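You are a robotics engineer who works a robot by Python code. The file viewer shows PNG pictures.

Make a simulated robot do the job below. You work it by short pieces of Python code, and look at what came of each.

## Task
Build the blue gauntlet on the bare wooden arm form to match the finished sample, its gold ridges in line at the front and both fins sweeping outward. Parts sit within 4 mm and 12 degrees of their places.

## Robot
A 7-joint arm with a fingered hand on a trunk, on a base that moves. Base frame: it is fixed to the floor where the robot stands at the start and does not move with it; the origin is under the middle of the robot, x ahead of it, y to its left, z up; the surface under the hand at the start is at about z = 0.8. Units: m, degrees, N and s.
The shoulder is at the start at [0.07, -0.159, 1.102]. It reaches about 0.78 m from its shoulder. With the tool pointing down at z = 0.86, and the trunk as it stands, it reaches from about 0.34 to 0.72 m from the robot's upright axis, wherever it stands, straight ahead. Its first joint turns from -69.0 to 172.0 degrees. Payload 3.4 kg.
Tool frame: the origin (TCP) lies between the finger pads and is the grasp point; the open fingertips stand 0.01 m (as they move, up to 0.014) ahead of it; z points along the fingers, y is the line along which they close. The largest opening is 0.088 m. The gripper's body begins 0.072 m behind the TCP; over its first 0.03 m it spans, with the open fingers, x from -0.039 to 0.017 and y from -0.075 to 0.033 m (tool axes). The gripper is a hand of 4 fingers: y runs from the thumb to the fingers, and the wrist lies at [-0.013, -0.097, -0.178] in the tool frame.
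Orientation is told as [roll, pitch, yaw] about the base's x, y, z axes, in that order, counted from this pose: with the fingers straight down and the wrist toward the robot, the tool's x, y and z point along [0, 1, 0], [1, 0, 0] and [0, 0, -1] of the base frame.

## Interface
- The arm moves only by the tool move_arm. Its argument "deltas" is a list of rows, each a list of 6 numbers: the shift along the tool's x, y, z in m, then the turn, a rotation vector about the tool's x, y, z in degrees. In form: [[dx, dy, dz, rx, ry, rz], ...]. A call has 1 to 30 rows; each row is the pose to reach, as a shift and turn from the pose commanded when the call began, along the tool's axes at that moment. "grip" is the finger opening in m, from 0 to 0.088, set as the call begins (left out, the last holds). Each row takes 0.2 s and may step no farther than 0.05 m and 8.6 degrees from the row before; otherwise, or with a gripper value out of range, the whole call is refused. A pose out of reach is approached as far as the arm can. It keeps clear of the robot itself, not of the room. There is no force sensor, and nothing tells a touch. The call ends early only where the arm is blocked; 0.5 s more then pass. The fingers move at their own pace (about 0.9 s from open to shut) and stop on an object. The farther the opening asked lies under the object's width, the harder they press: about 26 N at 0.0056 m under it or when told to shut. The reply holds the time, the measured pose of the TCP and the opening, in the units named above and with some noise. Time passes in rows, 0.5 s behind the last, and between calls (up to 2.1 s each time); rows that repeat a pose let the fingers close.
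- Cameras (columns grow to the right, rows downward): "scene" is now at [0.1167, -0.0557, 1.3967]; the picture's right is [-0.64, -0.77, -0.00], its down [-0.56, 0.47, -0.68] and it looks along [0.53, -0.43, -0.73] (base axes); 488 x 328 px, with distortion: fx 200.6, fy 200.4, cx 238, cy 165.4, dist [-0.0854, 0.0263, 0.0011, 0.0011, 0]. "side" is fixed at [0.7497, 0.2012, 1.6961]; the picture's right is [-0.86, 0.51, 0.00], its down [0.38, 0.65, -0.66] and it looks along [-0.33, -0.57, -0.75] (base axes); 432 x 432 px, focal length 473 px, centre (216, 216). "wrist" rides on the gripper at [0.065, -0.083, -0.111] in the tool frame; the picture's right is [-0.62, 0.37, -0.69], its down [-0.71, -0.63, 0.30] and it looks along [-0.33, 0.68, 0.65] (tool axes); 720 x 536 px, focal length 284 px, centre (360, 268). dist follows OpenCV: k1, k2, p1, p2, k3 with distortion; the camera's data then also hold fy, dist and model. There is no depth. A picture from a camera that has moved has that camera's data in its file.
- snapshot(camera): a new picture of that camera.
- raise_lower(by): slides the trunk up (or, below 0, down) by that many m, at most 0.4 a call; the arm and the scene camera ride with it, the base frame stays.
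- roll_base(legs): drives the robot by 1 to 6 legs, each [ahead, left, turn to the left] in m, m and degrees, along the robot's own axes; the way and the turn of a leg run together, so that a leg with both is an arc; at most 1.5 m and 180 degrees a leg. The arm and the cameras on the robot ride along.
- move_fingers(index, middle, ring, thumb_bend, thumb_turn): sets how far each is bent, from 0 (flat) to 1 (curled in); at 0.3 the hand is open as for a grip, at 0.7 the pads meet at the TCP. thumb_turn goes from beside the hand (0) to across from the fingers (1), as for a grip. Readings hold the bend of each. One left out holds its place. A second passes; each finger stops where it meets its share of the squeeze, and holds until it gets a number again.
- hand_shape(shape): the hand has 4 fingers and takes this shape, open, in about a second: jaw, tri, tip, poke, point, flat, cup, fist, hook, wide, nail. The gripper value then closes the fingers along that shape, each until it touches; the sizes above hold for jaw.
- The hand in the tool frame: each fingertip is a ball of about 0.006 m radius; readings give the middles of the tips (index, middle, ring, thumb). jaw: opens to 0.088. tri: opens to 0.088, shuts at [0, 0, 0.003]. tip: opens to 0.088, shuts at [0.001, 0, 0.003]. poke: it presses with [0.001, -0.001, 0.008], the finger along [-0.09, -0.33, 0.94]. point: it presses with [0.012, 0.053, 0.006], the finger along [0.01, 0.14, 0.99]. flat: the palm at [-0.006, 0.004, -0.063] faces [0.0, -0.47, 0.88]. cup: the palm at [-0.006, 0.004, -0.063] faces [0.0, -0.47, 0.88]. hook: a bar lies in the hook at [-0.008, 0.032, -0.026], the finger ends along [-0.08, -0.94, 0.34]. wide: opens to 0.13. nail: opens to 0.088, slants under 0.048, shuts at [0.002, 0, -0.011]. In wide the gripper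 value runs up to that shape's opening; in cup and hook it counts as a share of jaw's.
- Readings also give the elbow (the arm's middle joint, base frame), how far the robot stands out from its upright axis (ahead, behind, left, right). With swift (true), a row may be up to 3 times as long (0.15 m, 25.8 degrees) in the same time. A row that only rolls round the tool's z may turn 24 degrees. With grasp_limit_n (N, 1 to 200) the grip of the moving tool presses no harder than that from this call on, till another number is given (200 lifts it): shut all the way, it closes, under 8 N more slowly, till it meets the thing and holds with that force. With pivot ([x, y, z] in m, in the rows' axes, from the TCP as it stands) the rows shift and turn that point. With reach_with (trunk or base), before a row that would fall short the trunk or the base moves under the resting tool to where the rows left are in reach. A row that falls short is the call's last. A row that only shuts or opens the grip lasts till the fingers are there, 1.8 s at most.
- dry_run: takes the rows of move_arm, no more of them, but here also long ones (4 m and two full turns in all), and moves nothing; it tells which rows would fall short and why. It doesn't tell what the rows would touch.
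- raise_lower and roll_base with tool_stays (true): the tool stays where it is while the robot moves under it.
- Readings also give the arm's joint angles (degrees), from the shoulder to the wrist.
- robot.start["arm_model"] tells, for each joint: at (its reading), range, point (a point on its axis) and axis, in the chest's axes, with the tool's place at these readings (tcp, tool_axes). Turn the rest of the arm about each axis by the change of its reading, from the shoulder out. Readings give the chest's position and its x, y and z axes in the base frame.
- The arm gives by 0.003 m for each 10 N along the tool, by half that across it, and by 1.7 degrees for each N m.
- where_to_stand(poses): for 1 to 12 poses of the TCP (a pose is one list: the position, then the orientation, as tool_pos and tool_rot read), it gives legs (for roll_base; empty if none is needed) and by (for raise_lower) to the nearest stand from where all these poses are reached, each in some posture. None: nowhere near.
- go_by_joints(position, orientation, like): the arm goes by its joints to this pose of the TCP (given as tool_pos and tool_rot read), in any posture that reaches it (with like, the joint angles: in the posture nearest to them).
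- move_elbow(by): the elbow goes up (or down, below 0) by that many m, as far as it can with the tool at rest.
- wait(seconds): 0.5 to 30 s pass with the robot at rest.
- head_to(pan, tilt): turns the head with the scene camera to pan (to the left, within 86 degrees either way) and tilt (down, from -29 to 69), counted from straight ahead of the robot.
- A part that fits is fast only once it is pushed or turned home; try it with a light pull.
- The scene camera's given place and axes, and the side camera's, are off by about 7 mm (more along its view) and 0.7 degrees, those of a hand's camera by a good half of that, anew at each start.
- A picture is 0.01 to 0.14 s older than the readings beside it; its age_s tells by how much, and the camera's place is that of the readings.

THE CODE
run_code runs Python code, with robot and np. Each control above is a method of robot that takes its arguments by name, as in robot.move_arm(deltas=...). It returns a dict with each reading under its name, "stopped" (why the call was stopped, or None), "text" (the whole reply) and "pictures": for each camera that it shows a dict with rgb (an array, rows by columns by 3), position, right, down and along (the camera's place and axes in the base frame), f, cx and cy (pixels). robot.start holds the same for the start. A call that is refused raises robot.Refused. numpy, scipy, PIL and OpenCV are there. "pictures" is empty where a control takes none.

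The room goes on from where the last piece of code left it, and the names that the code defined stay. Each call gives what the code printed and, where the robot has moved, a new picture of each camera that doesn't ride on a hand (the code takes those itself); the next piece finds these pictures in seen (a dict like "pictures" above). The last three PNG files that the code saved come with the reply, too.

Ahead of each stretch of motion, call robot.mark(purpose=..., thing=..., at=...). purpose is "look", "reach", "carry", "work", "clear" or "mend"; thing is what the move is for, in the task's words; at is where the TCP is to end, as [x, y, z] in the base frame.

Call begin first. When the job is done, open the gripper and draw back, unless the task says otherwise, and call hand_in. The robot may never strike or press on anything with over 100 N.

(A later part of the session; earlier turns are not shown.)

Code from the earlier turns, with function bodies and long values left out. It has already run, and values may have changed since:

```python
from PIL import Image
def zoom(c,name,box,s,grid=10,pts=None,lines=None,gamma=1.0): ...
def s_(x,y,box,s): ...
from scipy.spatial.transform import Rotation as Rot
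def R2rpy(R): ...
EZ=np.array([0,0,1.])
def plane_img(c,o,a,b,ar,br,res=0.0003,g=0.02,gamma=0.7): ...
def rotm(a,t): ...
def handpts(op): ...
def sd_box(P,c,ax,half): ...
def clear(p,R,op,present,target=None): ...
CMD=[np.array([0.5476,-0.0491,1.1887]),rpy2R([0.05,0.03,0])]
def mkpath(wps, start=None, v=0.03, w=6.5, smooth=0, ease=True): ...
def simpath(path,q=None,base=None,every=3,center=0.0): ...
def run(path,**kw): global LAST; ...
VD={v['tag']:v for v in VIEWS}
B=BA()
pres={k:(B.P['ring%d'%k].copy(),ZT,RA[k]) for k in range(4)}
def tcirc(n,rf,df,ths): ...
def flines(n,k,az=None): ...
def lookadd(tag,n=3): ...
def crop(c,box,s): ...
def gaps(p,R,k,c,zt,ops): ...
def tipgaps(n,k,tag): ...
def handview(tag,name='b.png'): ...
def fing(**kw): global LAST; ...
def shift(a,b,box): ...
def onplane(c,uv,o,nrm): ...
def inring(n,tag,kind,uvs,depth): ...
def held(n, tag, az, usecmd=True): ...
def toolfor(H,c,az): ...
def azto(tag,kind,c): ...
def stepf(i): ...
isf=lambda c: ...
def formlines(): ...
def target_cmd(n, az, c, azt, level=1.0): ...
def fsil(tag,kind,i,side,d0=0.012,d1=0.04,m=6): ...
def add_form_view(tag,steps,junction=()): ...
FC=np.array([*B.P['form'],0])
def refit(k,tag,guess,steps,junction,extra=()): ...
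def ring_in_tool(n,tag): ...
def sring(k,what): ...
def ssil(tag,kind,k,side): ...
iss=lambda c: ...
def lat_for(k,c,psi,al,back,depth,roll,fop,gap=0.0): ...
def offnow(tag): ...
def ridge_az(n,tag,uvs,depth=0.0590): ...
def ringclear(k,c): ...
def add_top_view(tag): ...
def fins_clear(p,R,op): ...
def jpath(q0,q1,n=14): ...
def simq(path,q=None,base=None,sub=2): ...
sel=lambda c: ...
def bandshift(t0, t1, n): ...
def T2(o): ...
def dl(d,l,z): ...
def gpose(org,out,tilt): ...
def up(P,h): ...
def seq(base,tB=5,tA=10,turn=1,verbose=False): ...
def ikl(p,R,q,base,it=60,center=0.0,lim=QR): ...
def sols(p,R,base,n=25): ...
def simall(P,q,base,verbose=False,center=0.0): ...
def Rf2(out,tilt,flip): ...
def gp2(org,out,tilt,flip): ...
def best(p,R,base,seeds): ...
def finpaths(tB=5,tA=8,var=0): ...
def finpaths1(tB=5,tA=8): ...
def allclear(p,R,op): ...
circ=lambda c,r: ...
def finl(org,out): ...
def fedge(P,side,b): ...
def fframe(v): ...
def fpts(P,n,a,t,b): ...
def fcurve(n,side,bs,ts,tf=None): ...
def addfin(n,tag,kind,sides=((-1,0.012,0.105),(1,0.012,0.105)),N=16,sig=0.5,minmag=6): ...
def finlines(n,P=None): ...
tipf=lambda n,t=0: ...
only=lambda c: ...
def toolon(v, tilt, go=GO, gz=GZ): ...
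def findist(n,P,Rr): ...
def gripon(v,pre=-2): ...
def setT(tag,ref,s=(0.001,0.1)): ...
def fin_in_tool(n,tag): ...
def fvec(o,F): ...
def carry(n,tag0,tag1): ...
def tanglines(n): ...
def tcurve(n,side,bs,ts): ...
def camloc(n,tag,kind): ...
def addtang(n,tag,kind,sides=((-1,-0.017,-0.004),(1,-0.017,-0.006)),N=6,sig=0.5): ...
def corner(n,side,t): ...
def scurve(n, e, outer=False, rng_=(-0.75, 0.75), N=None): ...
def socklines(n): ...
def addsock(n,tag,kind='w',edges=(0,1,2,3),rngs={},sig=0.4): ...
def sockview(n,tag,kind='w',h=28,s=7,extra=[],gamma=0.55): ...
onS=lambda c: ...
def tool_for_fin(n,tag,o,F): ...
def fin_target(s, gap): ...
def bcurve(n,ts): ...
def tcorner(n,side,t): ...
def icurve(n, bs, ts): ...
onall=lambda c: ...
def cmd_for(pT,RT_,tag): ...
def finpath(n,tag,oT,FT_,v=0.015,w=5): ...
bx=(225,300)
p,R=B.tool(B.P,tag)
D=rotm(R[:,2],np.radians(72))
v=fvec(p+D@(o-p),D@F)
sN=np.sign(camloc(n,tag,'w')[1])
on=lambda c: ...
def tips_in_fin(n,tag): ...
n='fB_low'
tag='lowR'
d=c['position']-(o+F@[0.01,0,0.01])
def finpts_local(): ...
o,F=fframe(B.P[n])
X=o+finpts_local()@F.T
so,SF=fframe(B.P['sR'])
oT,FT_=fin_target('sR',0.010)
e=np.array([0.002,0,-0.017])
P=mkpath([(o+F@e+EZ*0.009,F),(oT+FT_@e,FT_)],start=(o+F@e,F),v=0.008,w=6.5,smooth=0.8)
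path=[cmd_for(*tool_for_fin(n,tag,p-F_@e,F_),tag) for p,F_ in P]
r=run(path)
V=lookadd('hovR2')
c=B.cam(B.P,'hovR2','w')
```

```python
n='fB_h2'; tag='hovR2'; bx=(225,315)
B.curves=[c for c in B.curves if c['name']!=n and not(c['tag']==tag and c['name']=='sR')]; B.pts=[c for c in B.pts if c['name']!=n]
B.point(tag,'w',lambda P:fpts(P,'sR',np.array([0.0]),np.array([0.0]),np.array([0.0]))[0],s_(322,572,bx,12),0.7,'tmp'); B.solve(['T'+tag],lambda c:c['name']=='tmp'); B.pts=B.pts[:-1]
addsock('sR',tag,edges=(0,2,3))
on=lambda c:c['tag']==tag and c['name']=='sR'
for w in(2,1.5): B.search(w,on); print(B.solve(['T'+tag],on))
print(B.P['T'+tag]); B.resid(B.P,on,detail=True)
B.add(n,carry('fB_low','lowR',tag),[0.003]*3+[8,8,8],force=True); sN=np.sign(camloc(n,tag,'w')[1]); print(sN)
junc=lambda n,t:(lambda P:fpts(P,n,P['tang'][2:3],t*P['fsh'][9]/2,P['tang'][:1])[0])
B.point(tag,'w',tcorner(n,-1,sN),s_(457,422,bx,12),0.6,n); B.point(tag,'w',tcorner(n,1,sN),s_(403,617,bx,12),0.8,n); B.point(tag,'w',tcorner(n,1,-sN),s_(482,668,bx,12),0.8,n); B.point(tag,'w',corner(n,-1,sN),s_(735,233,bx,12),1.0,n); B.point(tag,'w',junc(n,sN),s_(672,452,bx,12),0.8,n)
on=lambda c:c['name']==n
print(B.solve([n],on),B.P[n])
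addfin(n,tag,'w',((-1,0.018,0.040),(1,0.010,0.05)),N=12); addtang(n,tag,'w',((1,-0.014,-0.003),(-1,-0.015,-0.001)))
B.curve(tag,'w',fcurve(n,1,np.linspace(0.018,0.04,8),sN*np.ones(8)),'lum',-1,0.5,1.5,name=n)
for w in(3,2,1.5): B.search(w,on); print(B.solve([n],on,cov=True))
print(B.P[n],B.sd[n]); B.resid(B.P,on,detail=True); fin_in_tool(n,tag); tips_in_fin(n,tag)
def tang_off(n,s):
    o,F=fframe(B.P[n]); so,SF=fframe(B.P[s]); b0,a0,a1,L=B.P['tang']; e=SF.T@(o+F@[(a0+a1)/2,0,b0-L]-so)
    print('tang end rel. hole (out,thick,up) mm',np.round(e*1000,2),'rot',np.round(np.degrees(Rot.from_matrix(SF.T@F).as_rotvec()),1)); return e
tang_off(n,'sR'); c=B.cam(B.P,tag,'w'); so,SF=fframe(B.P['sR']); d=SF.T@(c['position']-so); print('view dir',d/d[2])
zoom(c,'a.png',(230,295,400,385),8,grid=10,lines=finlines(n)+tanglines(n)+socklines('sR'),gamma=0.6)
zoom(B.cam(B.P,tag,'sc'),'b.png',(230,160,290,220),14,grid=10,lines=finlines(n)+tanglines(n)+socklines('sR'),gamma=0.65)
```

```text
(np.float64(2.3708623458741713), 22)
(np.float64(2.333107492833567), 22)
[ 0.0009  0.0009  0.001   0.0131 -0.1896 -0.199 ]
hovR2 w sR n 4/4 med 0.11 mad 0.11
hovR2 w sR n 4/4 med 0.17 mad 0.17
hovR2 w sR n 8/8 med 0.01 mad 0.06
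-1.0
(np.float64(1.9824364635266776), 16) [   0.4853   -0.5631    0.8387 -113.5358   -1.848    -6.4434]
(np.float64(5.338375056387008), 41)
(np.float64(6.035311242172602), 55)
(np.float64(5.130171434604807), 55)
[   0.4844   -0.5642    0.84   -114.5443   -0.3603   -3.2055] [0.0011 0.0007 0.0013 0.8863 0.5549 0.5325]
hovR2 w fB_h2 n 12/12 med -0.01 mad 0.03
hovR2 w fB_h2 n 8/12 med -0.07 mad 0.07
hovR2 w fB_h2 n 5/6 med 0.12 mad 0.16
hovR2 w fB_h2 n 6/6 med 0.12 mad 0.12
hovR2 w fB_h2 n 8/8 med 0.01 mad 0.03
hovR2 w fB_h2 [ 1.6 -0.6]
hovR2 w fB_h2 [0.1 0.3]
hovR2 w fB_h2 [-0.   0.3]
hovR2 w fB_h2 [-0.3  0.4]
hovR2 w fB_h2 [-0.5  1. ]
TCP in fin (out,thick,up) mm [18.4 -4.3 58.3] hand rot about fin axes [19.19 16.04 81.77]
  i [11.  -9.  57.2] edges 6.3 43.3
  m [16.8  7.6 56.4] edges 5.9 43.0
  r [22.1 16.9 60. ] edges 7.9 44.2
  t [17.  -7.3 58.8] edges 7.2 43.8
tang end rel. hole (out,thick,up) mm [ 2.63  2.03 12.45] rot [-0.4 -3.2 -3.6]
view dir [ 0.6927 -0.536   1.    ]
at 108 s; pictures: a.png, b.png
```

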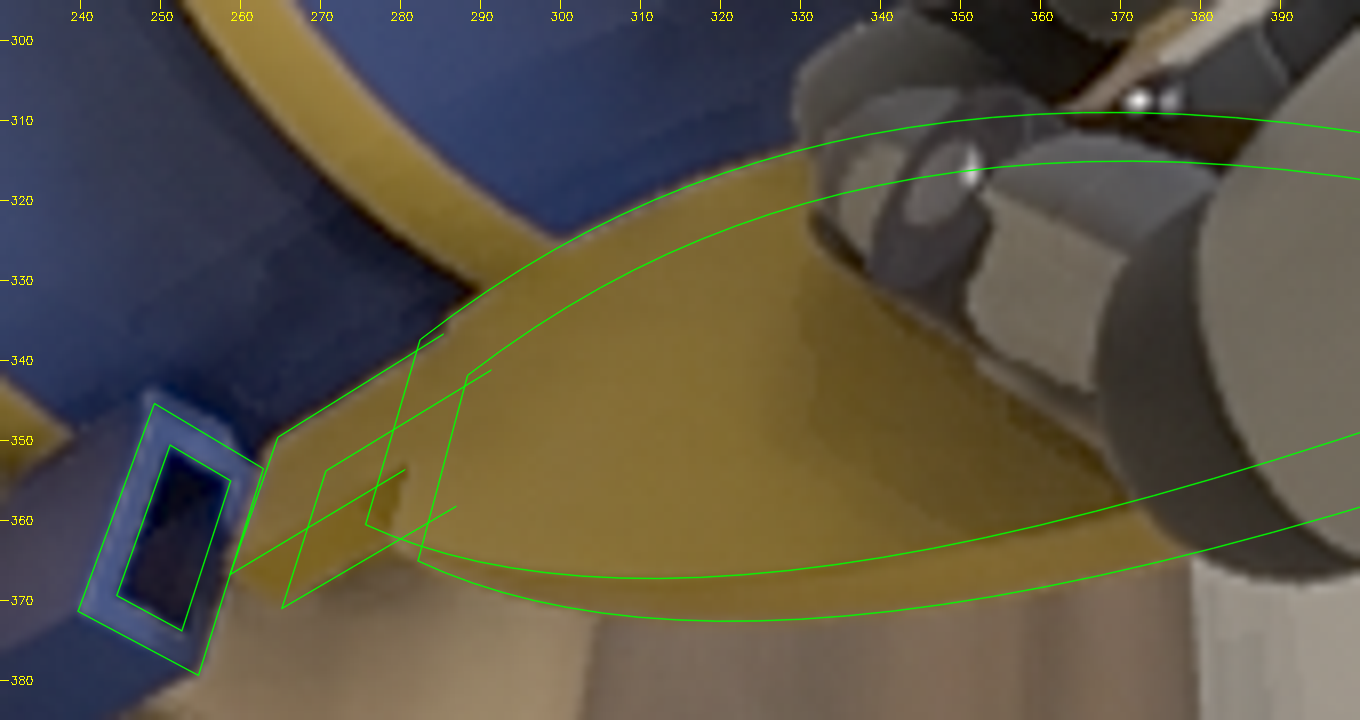

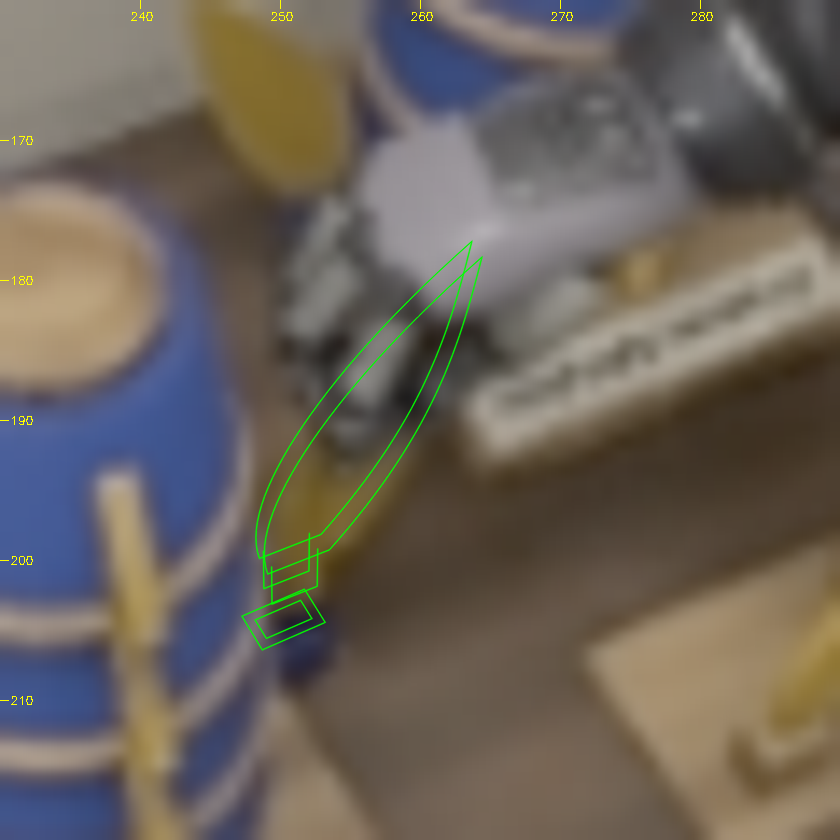

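```python
print(B.P['shape'])
RN=['R0_ret1','R1_ret2','R2_ret3','R3_ret4']
for k in range(4): B.add('G%d'%k,B.P[RN[k]].copy(),[0.0007]*3+[0.5]*2,force=True)
def addbands(tag,ks=(0,1,2,3),span=(-1.0,1.0),N=24):
    c=B.cam(B.P,tag,'w'); d=c['position'][:2]-FC[:2]; a0=np.arctan2(d[1],d[0])
    for k in ks:
        B.curve(tag,'w',tcirc('G%d'%k,lambda P,k=k:P['shape'][2]-k*P['shape'][4],lambda P:P['shape'][3],a0+np.linspace(*span,N)),'blue',-1,0.7,10,name='G')
B.curves=[c for c in B.curves if c['name']!='G']
for t in('hovB','preB','liftB','atB'): addbands(t,(0,1,2))
for t in('hovR','lowR','hovR2','ret4'): addbands(t)
onG=lambda c:c['name']=='G'
onall=lambda c:c['name'] in('G','sR','fA','fB','fS','fB_lift','fB_hov','fB_h2','fB_low')
FREE=['G0','G1','G2','G3','sR','ssh','fA','fB','fS','fB_lift','fB_hov','fB_low','fB_h2','tang','fsh','ThovB','TpreB','TatB','TliftB','ThovR','TlowR','ThovR2']
for w in(3,2): 
    B.search(w,onG); print(B.solve(FREE,onall,cov=True))
for k in['G0','G1','G2','G3','sR','ssh','fB_h2','tang','fsh','TliftB','ThovR','TlowR','ThovR2']: print(k,B.P[k],B.sd[k])
B.resid(B.P,lambda c:c['tag']=='hovR2' and c['name'] in('G','sR'),detail=True)
tang_off('fB_h2','sR'); tips_in_fin('fB_h2','hovR2')
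c=B.cam(B.P,'hovR2','w'); zoom(c,'a.png',(0,0,600,480),2,grid=0,lines=[cv['fn'](B.P)[0] for cv in B.curves if cv['name']=='G' and cv['tag']=='hovR2'],gamma=0.7)
```

```text
[0.0516 0.0434 0.0618 0.0581 0.0051]
Traceback (most recent call last):
  File "code117", line 15, in <module>
    B.search(w,onG); print(B.solve(FREE,onall,cov=True))
    ~~~~~~~~^^^^^^^
  File "code19", line 41, in search
    cam=s.cam(s.P,c['tag'],c['kind']); X,Xt,Xo=c['fn'](s.P); uv=proj(cam,X); t=proj(cam,Xt)-uv
                                               ~~~~~~~^^^^^
  File "code21", line 7, in f
    return [c+circ(0,0,-d,rr,t)@R.T for rr,t in((r,ths),(r,ths+0.01),(r+0.001,ths))]
              ~~~~^^^^^^^^^^^^^
TypeError: <lambda>() takes 2 positional arguments but 5 were given
at 108 s; pictures: none, as the robot has not moved
```

```python
def circ(x,y,z,r,ths=np.linspace(0,2*np.pi,73)):
    ths=np.asarray(ths); return np.stack([x+r*np.cos(ths),y+r*np.sin(ths),z+0*ths],1)
for w in(3,2): 
    B.search(w,onG); print(B.solve(FREE,onall,cov=True))
for k in['G0','G1','G2','G3','sR','ssh','fB_h2','tang','fsh','TliftB','ThovR','TlowR','ThovR2']: print(k,B.P[k],B.sd[k])
B.resid(B.P,lambda c:c['tag']=='hovR2' and c['name'] in('G','sR'),detail=True)
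tang_off('fB_h2','sR'); tips_in_fin('fB_h2','hovR2')
c=B.cam(B.P,'hovR2','w'); zoom(c,'a.png',(0,0,600,480),2,grid=0,lines=[cv['fn'](B.P)[0] for cv in B.curves if cv['name']=='G' and cv['tag']=='hovR2'],gamma=0.7)
```

```text
(np.float64(140.02471288900716), 1447)
(np.float64(138.27567256009542), 1467)
G0 [ 0.51   -0.4905  0.8492 -0.7024 -0.3371] [0.0003 0.0003 0.0004 0.3151 0.3158]
G1 [ 0.5094 -0.4921  0.9019 -0.7841 -0.2463] [0.0003 0.0003 0.0004 0.3014 0.3084]
G2 [ 0.5085 -0.4921  0.9544 -0.8104 -0.0371] [0.0003 0.0002 0.0003 0.2708 0.3176]
G3 [ 0.5087 -0.4915  1.0074 -0.3209 -0.3949] [0.0003 0.0002 0.0003 0.2331 0.294 ]
sR [   0.4824   -0.5639    0.8096 -110.9862   -0.0776   -0.141 ] [0.0001 0.0001 0.0003 0.4836 0.3904 0.3589]
ssh [0.0075 0.0034 0.0103 0.0062 0.022 ] [0.    0.    0.001 0.001 0.003]
fB_h2 [   0.4848   -0.5641    0.8397 -114.1116   -0.1985   -3.0056] [0.0013 0.0009 0.0014 0.9126 0.7448 0.7372]
tang [ 0.003  -0.0047  0.0092  0.0214] [0.0006 0.0005 0.0005 0.0006]
fsh [-0.0062  0.0061  0.0005 -0.0018  0.0131  0.0431 -0.005  -0.0002  0.0544  0.0056] [0.0004 0.0004 0.0007 0.0006 0.0007 0.0004 0.0006 0.0005 0.0004 0.0001]
TliftB [ 0.0032  0.0008  0.0006 -0.0118 -0.2079 -0.2033] [0.0001 0.0002 0.0004 0.0632 0.056  0.0476]
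ThovR [ 0.0012 -0.0001  0.0016 -0.0389 -0.1712 -0.2365] [0.0003 0.0001 0.0003 0.0736 0.0913 0.0893]
TlowR [ 0.002  -0.0007  0.0004 -0.0469 -0.0856 -0.2627] [0.0002 0.0001 0.0003 0.0658 0.0685 0.0816]
ThovR2 [ 0.0007  0.0005  0.001  -0.0134 -0.1814 -0.1552] [0.0003 0.0003 0.0003 0.0989 0.1001 0.1002]
hovR2 w sR n 4/4 med 0.09 mad 0.09
hovR2 w sR n 4/4 med 0.17 mad 0.17
hovR2 w sR n 8/8 med -0.03 mad 0.06
hovR2 w G n 16/24 med 0.05 mad 0.05
hovR2 w G n 19/24 med 0.01 mad 0.05
hovR2 w G n 18/24 med -0.03 mad 0.04
hovR2 w G n 20/24 med 0.01 mad 0.03
tang end rel. hole (out,thick,up) mm [ 2.54  2.11 11.91] rot [-0.2 -2.9 -3.1]
  i [11.4 -9.3 57.4] edges 6.6 43.4
  m [17.4  7.2 56.7] edges 6.2 43.2
  r [22.7 16.5 60.3] edges 8.2 44.3
  t [17.5 -7.7 59.1] edges 7.5 43.9
at 108 s; pictures: a.png
```

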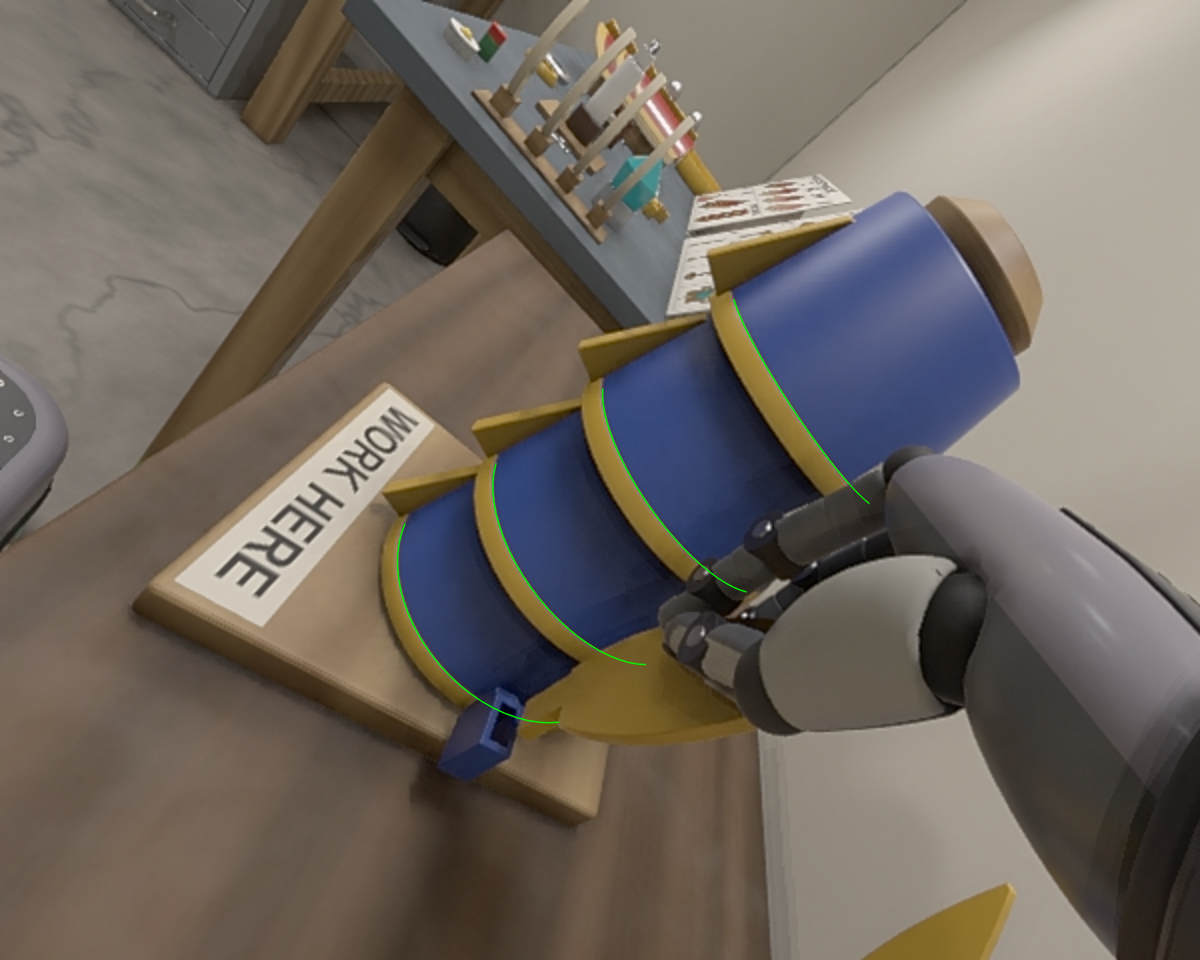

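```python
n='fB_h2'; tag='hovR2'
c=B.cam(B.P,tag,'w'); o,F=fframe(B.P[n]); d=c['position']-o; B.P[n][:3]+=0.0006*d/d[2]
def tang_goal(n,tag,s,e,rot):
    # command pose that puts the tang's end at e (socket axes) with fin rotation rot (deg, socket axes)
    so,SF=fframe(np.r_[B.P[s][:4],0,0]); b0,a0,a1,L=B.P['tang']; F=SF@Rot.from_rotvec(np.radians(rot)).as_matrix()
    return cmd_for(*tool_for_fin(n,tag,so+SF@np.array(e)-F@[(a0+a1)/2,0,b0-L],F),tag)
def viewdir(tag,s):
    so,SF=fframe(np.r_[B.P[s][:4],0,0]); d=SF.T@(B.cam(B.P,tag,'w')['position']-so); return d/d[2]
vd=viewdir(tag,'sR'); vd=np.array([0.72,-0.56,1]); g=tang_goal(n,tag,'sR',vd*0.003,[-1,-3,0]); print(g[0]-CMD[0])
path=mkpath([g],v=0.005,ease=False); print(len(path))
robot.mark(purpose="carry",thing="gold fin into the right socket",at=[float(a) for a in tang_goal(n,tag,'sR',[0,0,-0.019],[0,0,0])[0]])
r=run(path); print(r['bend'],r['fingertips'])
V=lookadd('lowR2'); V['sckey']='sc2'; setT('lowR2','hovR2',(0.0008,0.08))
addbands('lowR2'); on=lambda c:c['tag']=='lowR2' and c['name']=='G'
for w in(3,2): B.search(w,on); B.solve(['TlowR2'],on)
print(B.P['TlowR2'])
B.add('fB_l2',carry(n,tag,'lowR2'),[0.0015]*3+[3,3,3],force=True)
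c=B.cam(B.P,'lowR2','w'); zoom(c,'a.png',(235,300,385,385),9,grid=10,lines=finlines('fB_l2')+tanglines('fB_l2')+socklines('sR'),gamma=0.6)
zoom(c,'b.png',(240,330,310,385),16,grid=5,gamma=0.55)
```

```text
[-0.0013  0.0012 -0.0095]
2
stopped None t 109.0 pos [0.4708, -0.5748, 0.8895] err mm [-0.7  1.2  0.6] deg [ 0.16  0.12 -0.01] open 0.0 
 q [100.8, 79.8, 37.7, 70.8, -7.2, -67.2, -120.9] elbow [0.2078, -0.5901, 1.1965] chest [0.1281, -0.1477, 1.2086]
[0.69, 0.71, 0.73, 0.75, 1.0] [[0.0056, 0.0059, 0.0036], [-0.0115, 0.0021, 0.003], [-0.0215, -0.0003, -0.0018], [0.0032, 0.0012, -0.0001]]
[ 0.0023 -0.0009  0.0008 -0.0251 -0.1621 -0.1869]
at 109 s; pictures: scene, side, a.png, b.png
```

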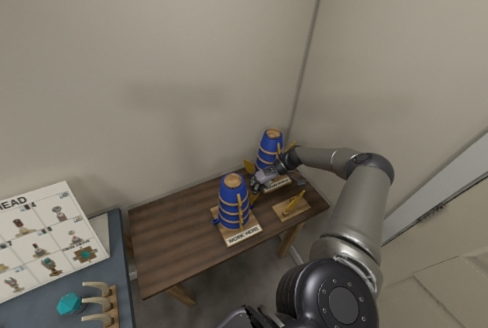

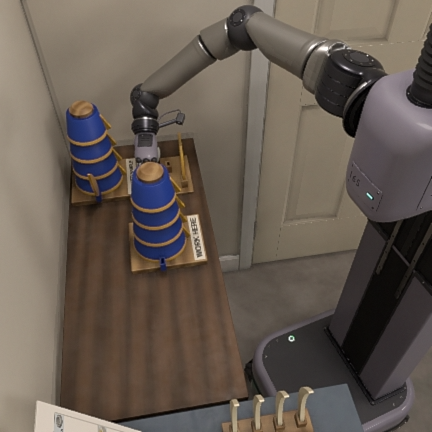

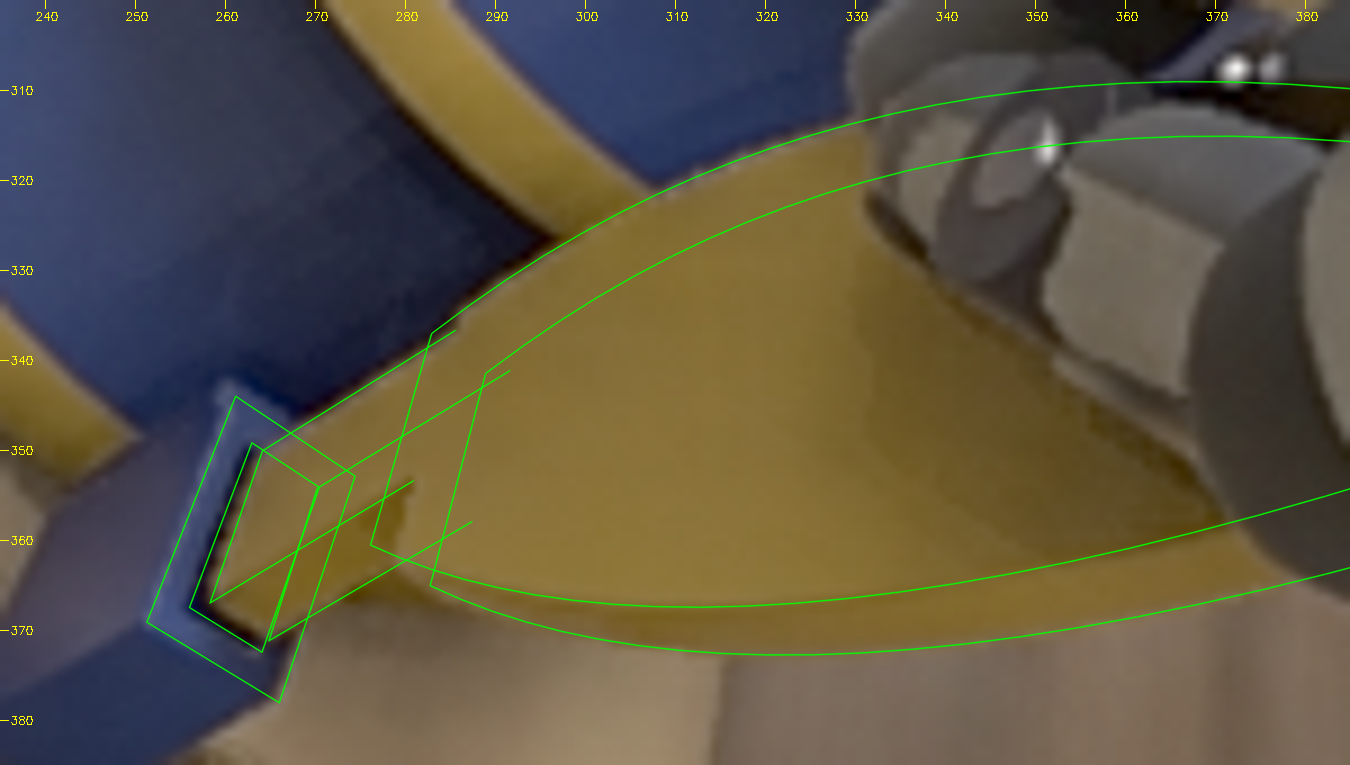

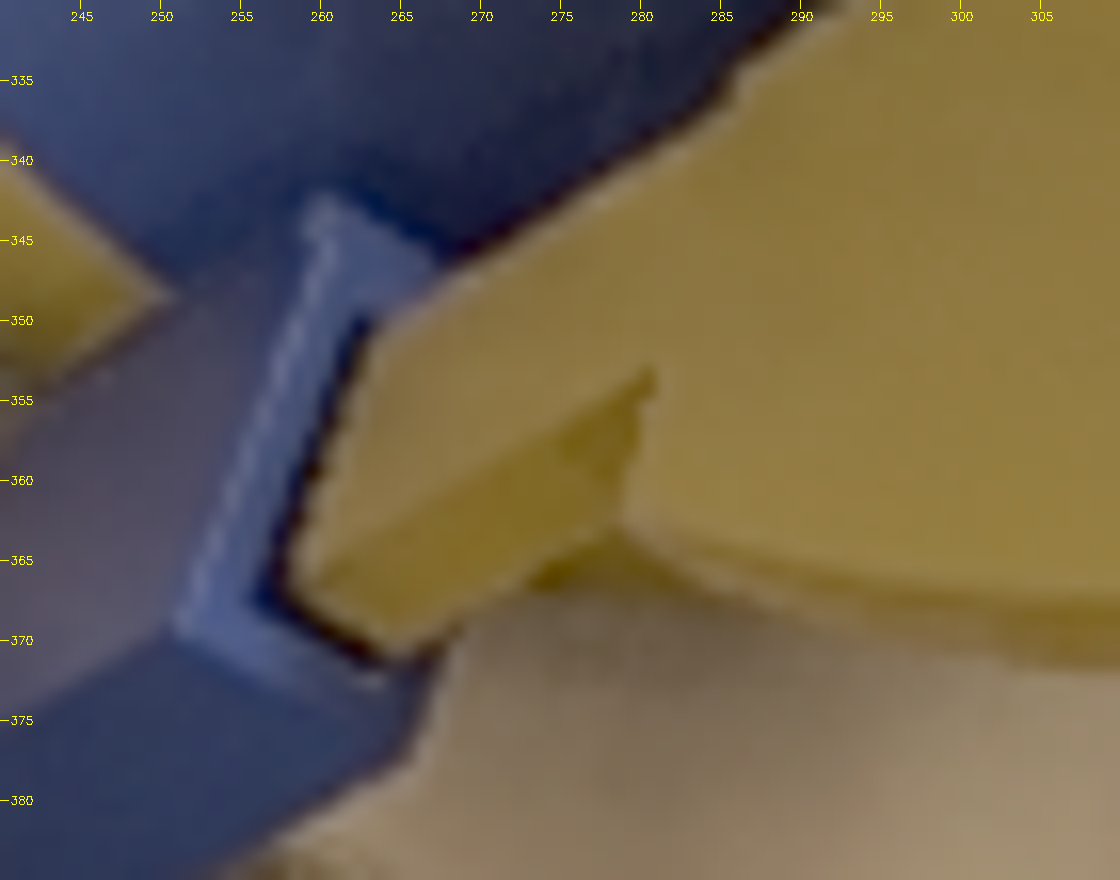

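```python
n='fB_l2'; tag='lowR2'
B.curve(tag,'w',scurve('sR',3),'blue',1,0.5,3,name='sRx'); B.curves=B.curves[:-1]
addfin(n,tag,'w',((-1,0.005,0.012),(-1,0.024,0.040),(1,0.010,0.05)),N=10); addtang(n,tag,'w',((-1,-0.012,-0.001),))
B.curve(tag,'w',bcurve(n,-1),'gold',-1,0.5,6,name=n)
on=lambda c:c['name']==n
B.prior[n]=(B.P[n].copy(),np.array([0.0004]*3+[0.5]*3))
for w in(2,1.5): B.search(w,on); print(B.solve([n],on,cov=True))
B.resid(B.P,on,detail=True); e=tang_off(n,'sR'); vd=viewdir(tag,'sR'); print(vd,'on the ray at the rim:',np.round((e-vd*e[2])*1000,2))
c=B.cam(B.P,tag,'w'); so,SF=fframe(B.P['sR'])
Image.fromarray(plane_img(c,so,SF[:,0],SF[:,1],(-0.014,0.014),(-0.010,0.010),res=0.000025,g=0.002,gamma=0.55)).save('a.png')
```

```text
(np.float64(1.5543004107698157), 44)
(np.float64(1.289153665985906), 44)
lowR2 w fB_l2 n 10/10 med 0.04 mad 0.04
lowR2 w fB_l2 n 10/10 med -0.03 mad 0.04
lowR2 w fB_l2 n 6/10 med 0.02 mad 0.03
lowR2 w fB_l2 n 6/6 med 0.08 mad 0.08
lowR2 w fB_l2 n 6/6 med -0.17 mad 0.17
tang end rel. hole (out,thick,up) mm [ 2.77 -1.71  3.69] rot [-1.3 -3.1 -0.2]
[ 0.7503 -0.5213  1.    ] on the ray at the rim: [0.   0.22 0.  ]
at 109 s; pictures: a.png
```

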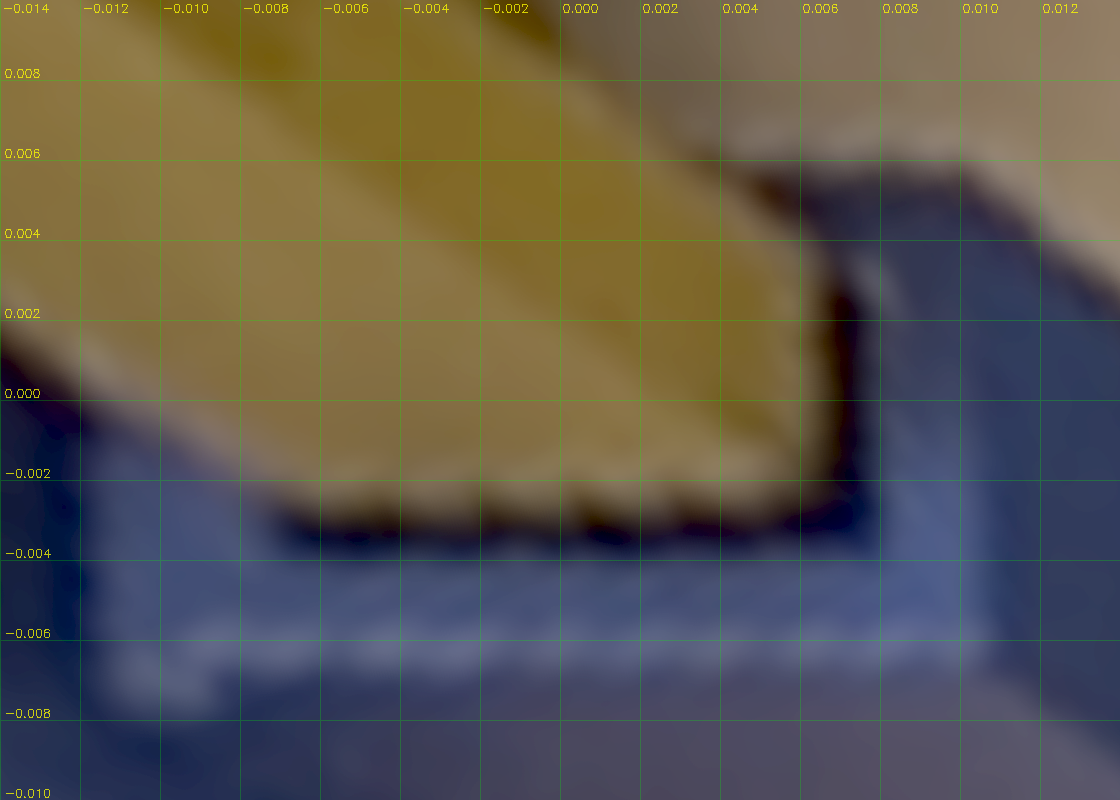

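```python
so,SF=fframe(np.r_[B.P['sR'][:4],0,0])
dv=SF@(np.array([-0.75,0.52,-1])*0.0052+np.array([0.0005,-0.0005,0]))
r=run([(CMD[0]+dv*f,CMD[1]) for f in(0.4,0.75,1)]); print(r['bend'],r['fingertips'])
def relook(tag,ref,s='sR',sig=(0.0008,0.08)):
    V=lookadd(tag); V['sckey']='sc2'; setT(tag,ref,sig)
    addbands(tag); on=lambda c:c['tag']==tag and c['name']=='G'
    for w in(3,2): B.search(w,on); B.solve(['T'+tag],on)
    so,SF=fframe(B.P[s]); print('moved (socket axes) mm',np.round(1000*SF.T@(B.tool(B.P,tag)[0]-B.tool(B.P,ref)[0]),2),'T',B.P['T'+tag])
relook('inR','lowR2')
B.add('fB_in',carry('fB_l2','lowR2','inR'),[0.0015]*3+[3,3,3],force=True); tang_off('fB_in','sR')
c=B.cam(B.P,'inR','w'); zoom(c,'a.png',(235,300,385,385),9,grid=10,lines=finlines('fB_in')+tanglines('fB_in')+socklines('sR'),gamma=0.6)
Image.fromarray(plane_img(c,so,SF[:,0],SF[:,1],(-0.014,0.014),(-0.010,0.010),res=0.000025,g=0.002,gamma=0.55)).save('b.png')
```

```text
stopped None t 109.9 pos [0.4745, -0.5739, 0.8843] err mm [-0.2 -0.2  0.6] deg [ 0.08  0.16 -0.11] open 0.0 
 q [99.4, 78.6, 37.7, 70.4, -5.6, -66.6, -122.1] elbow [0.2141, -0.594, 1.1978] chest [0.1282, -0.1478, 1.2086]
[0.69, 0.71, 0.73, 0.75, 1.0] [[0.0056, 0.0059, 0.0036], [-0.0115, 0.0021, 0.003], [-0.0215, -0.0003, -0.0018], [0.0032, 0.0012, -0.0001]]
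moved (socket axes) mm [-2.97  1.47 -5.66] T [ 0.001  -0.0002  0.0017 -0.052  -0.1408 -0.1641]
tang end rel. hole (out,thick,up) mm [-0.11 -0.32 -1.98] rot [-1.4 -3.1 -0.3]
at 110 s; pictures: scene, side, a.png, b.png
```

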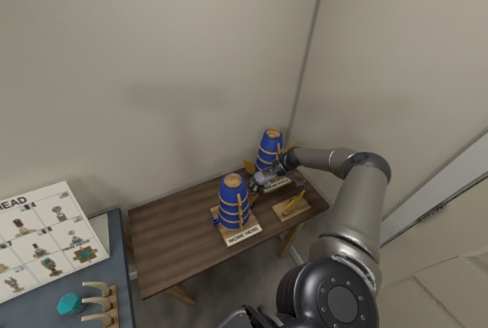

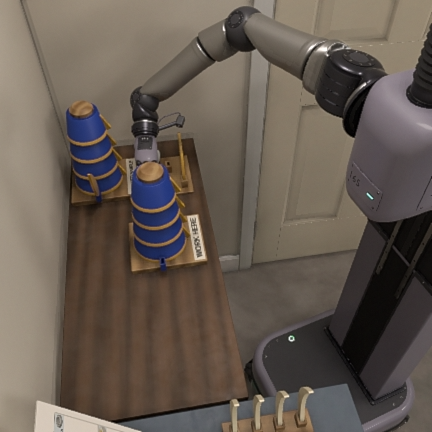

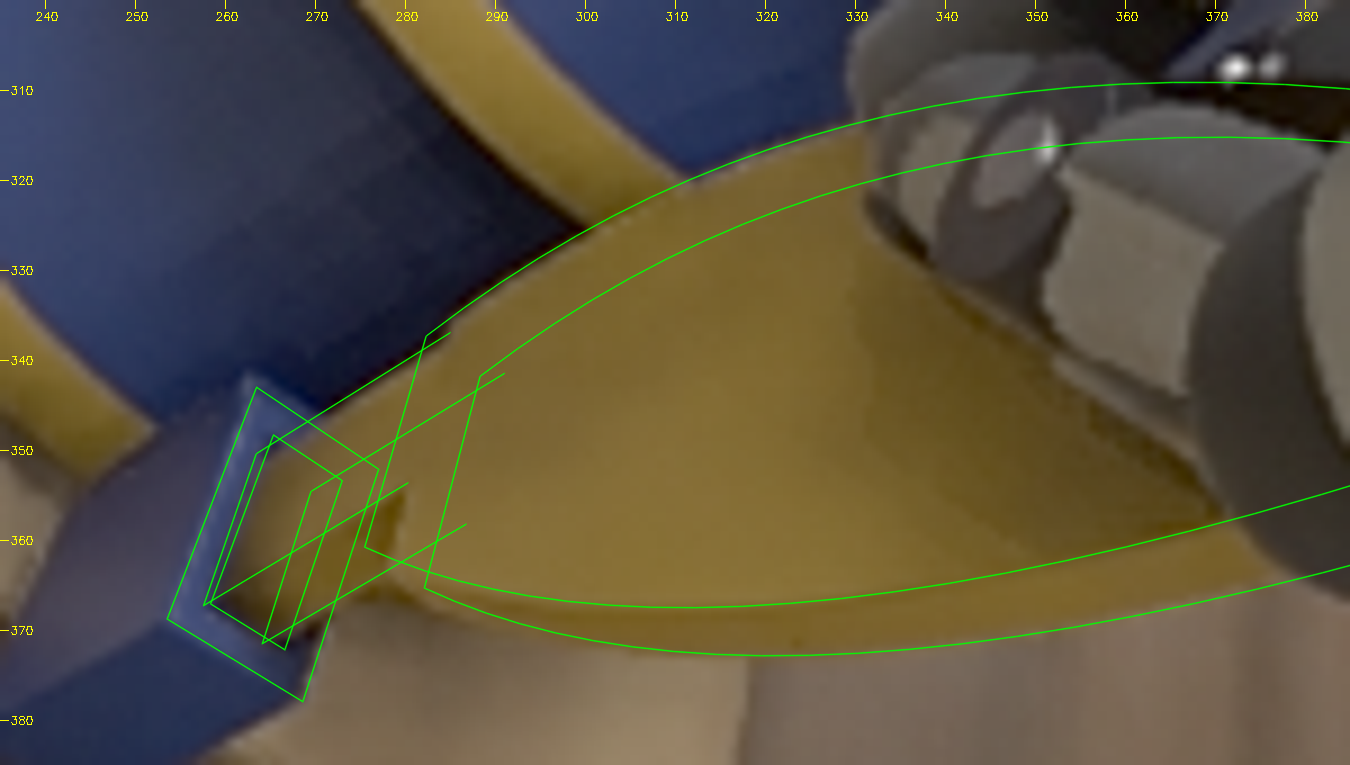

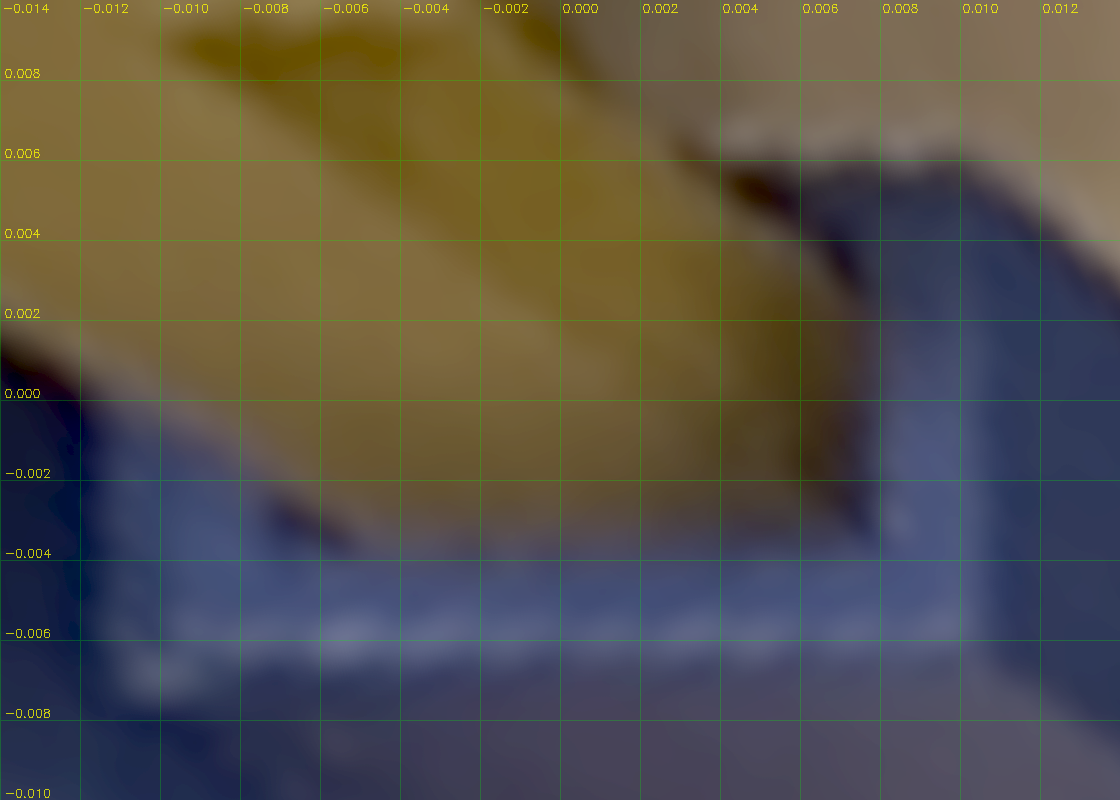

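```python
n='fB_in'; tag='inR'
path=[tang_goal(n,tag,'sR',[0,0,-d],rot) for d,rot in[(0.004,[-0.9,-2,-0.2]),(0.0075,[-0.4,-0.9,0]),(0.0115,[0,0,0]),(0.0155,[0,0,0]),(0.0185,[0,0,0]),(0.0205,[0,0,0])]]
print([min(clear(p,R,0.003,pres).values()) for p,R in path])
robot.mark(purpose="work",thing="gold fin, pressed home in the right socket",at=[float(a) for a in path[-1][0]])
r=run(path); print(r['bend'],r['fingertips'])
relook('seatR','inR')
B.add('fB_seat',carry('fB_in','inR','seatR'),[0.002]*3+[3,3,3],force=True); tang_off('fB_seat','sR')
c=B.cam(B.P,'seatR','w'); zoom(c,'a.png',(235,290,395,385),8,grid=10,lines=finlines('fB_seat')+tanglines('fB_seat')+socklines('sR'),gamma=0.6)
zoom(c,'b.png',(245,315,325,380),14,grid=5,gamma=0.55)
```

```text
[16, 17, 19, 19, 19, 19]
stopped None t 111.5 pos [0.4714, -0.577, 0.8652] err mm [-0.2  0.3  0.8] deg [ 0.07 -0.01  0.05] open 0.0 
 q [89.8, 74.5, 39.0, 63.6, 5.0, -71.0, -131.5] elbow [0.2298, -0.5869, 1.1865] chest [0.1281, -0.1477, 1.2086]
[0.69, 0.71, 0.73, 0.75, 1.0] [[0.0056, 0.0059, 0.0036], [-0.0115, 0.0021, 0.003], [-0.0215, -0.0003, -0.0018], [0.0032, 0.0012, -0.0001]]
moved (socket axes) mm [  5.24  -1.84 -18.87] T [ 0.0011 -0.001   0.0012 -0.076  -0.1264 -0.1704]
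tang end rel. hole (out,thick,up) mm [  0.6   -0.06 -19.92] rot [0.2 0.2 0.1]
at 111 s; pictures: scene, side, a.png, b.png
```

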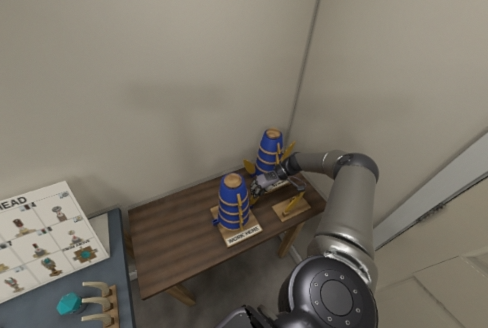

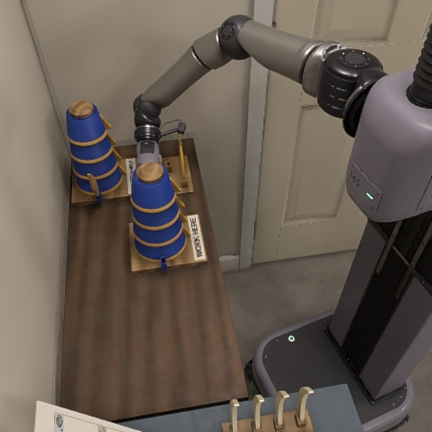

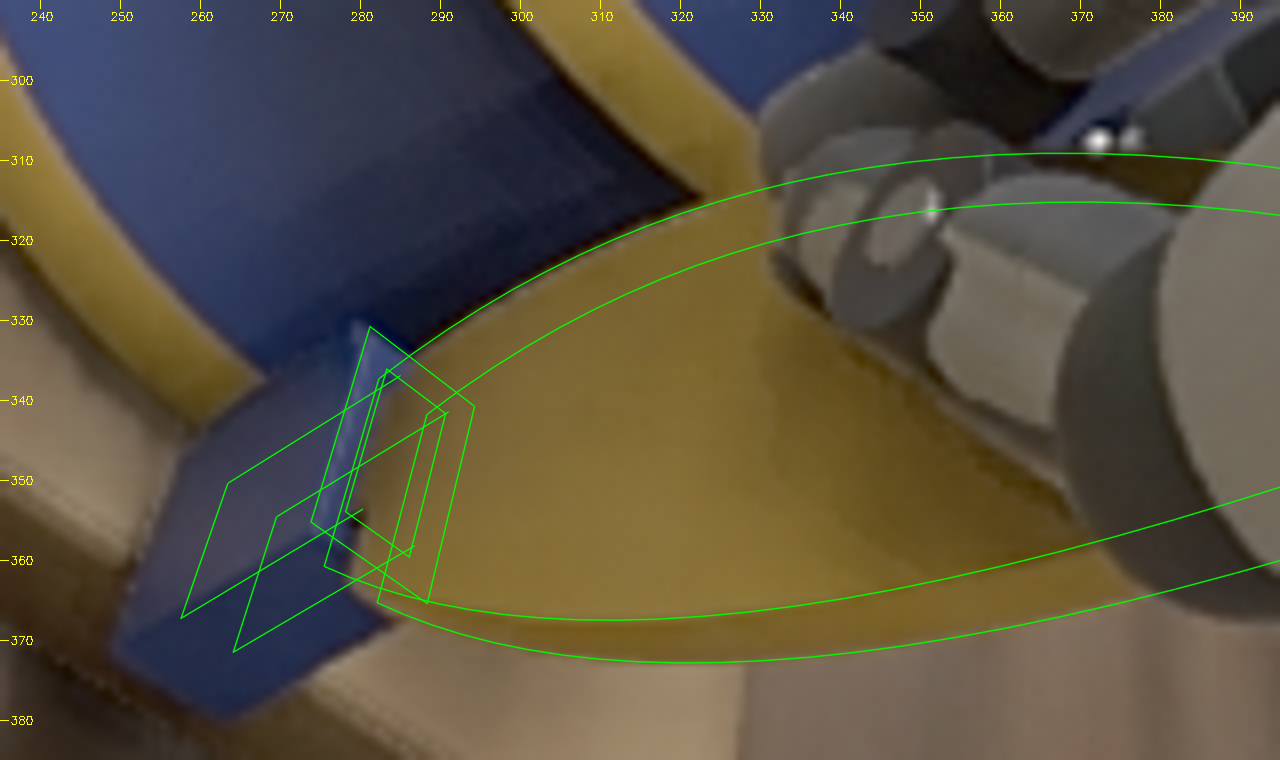

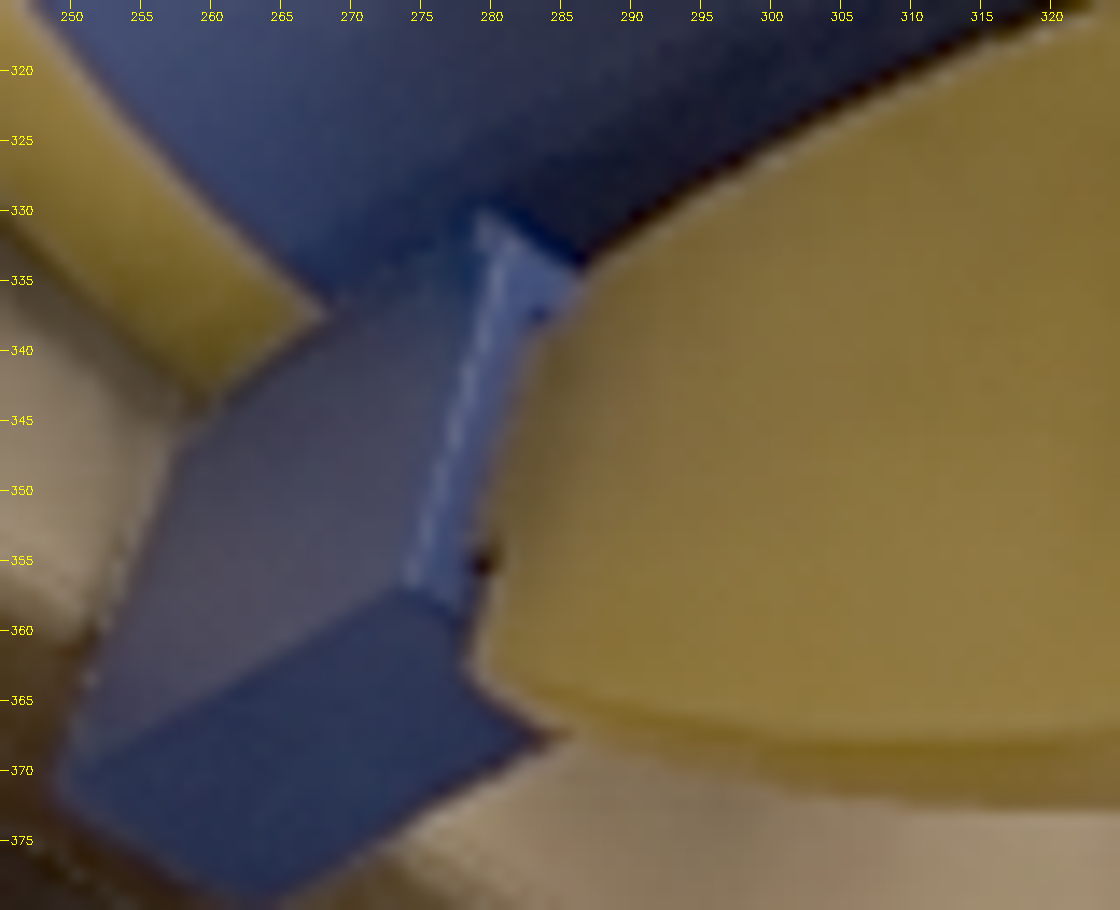

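```python
def ringcheck(tag,ks=(0,1,2,3)):
    for k in ks:
        cs=[c for c in B.curves if c['name']=='G' and c['tag']==tag]
    B.resid(B.P,lambda c:c['tag']==tag and c['name']=='G',detail=True)
ringcheck('seatR')
ims=[]
for t in('hovR2','lowR2','inR','seatR'):
    c=B.cam(B.P,t,'w'); so,SF=fframe(B.P['sR'])
    ims.append(plane_img(c,so-SF[:,1]*0.0062,SF[:,0],EZ,(-0.02,0.02),(-0.028,0.012),res=0.00007,g=0.005,gamma=0.55))
Image.fromarray(np.vstack([np.hstack(ims[:2]),np.hstack(ims[2:])])).save('a.png')
ims=[crop(VD[t]['sd'],(140,235,190,280),10) for t in('hovR2','seatR')]; Image.fromarray(np.hstack(ims)).save('b.png')
```

```text
seatR w G n 16/24 med 0.19 mad 0.20
seatR w G n 17/24 med -0.23 mad 0.23
seatR w G n 17/24 med 0.06 mad 0.07
seatR w G n 0/24 med 0.00 mad 0.00
at 111 s; pictures: a.png, b.png
```

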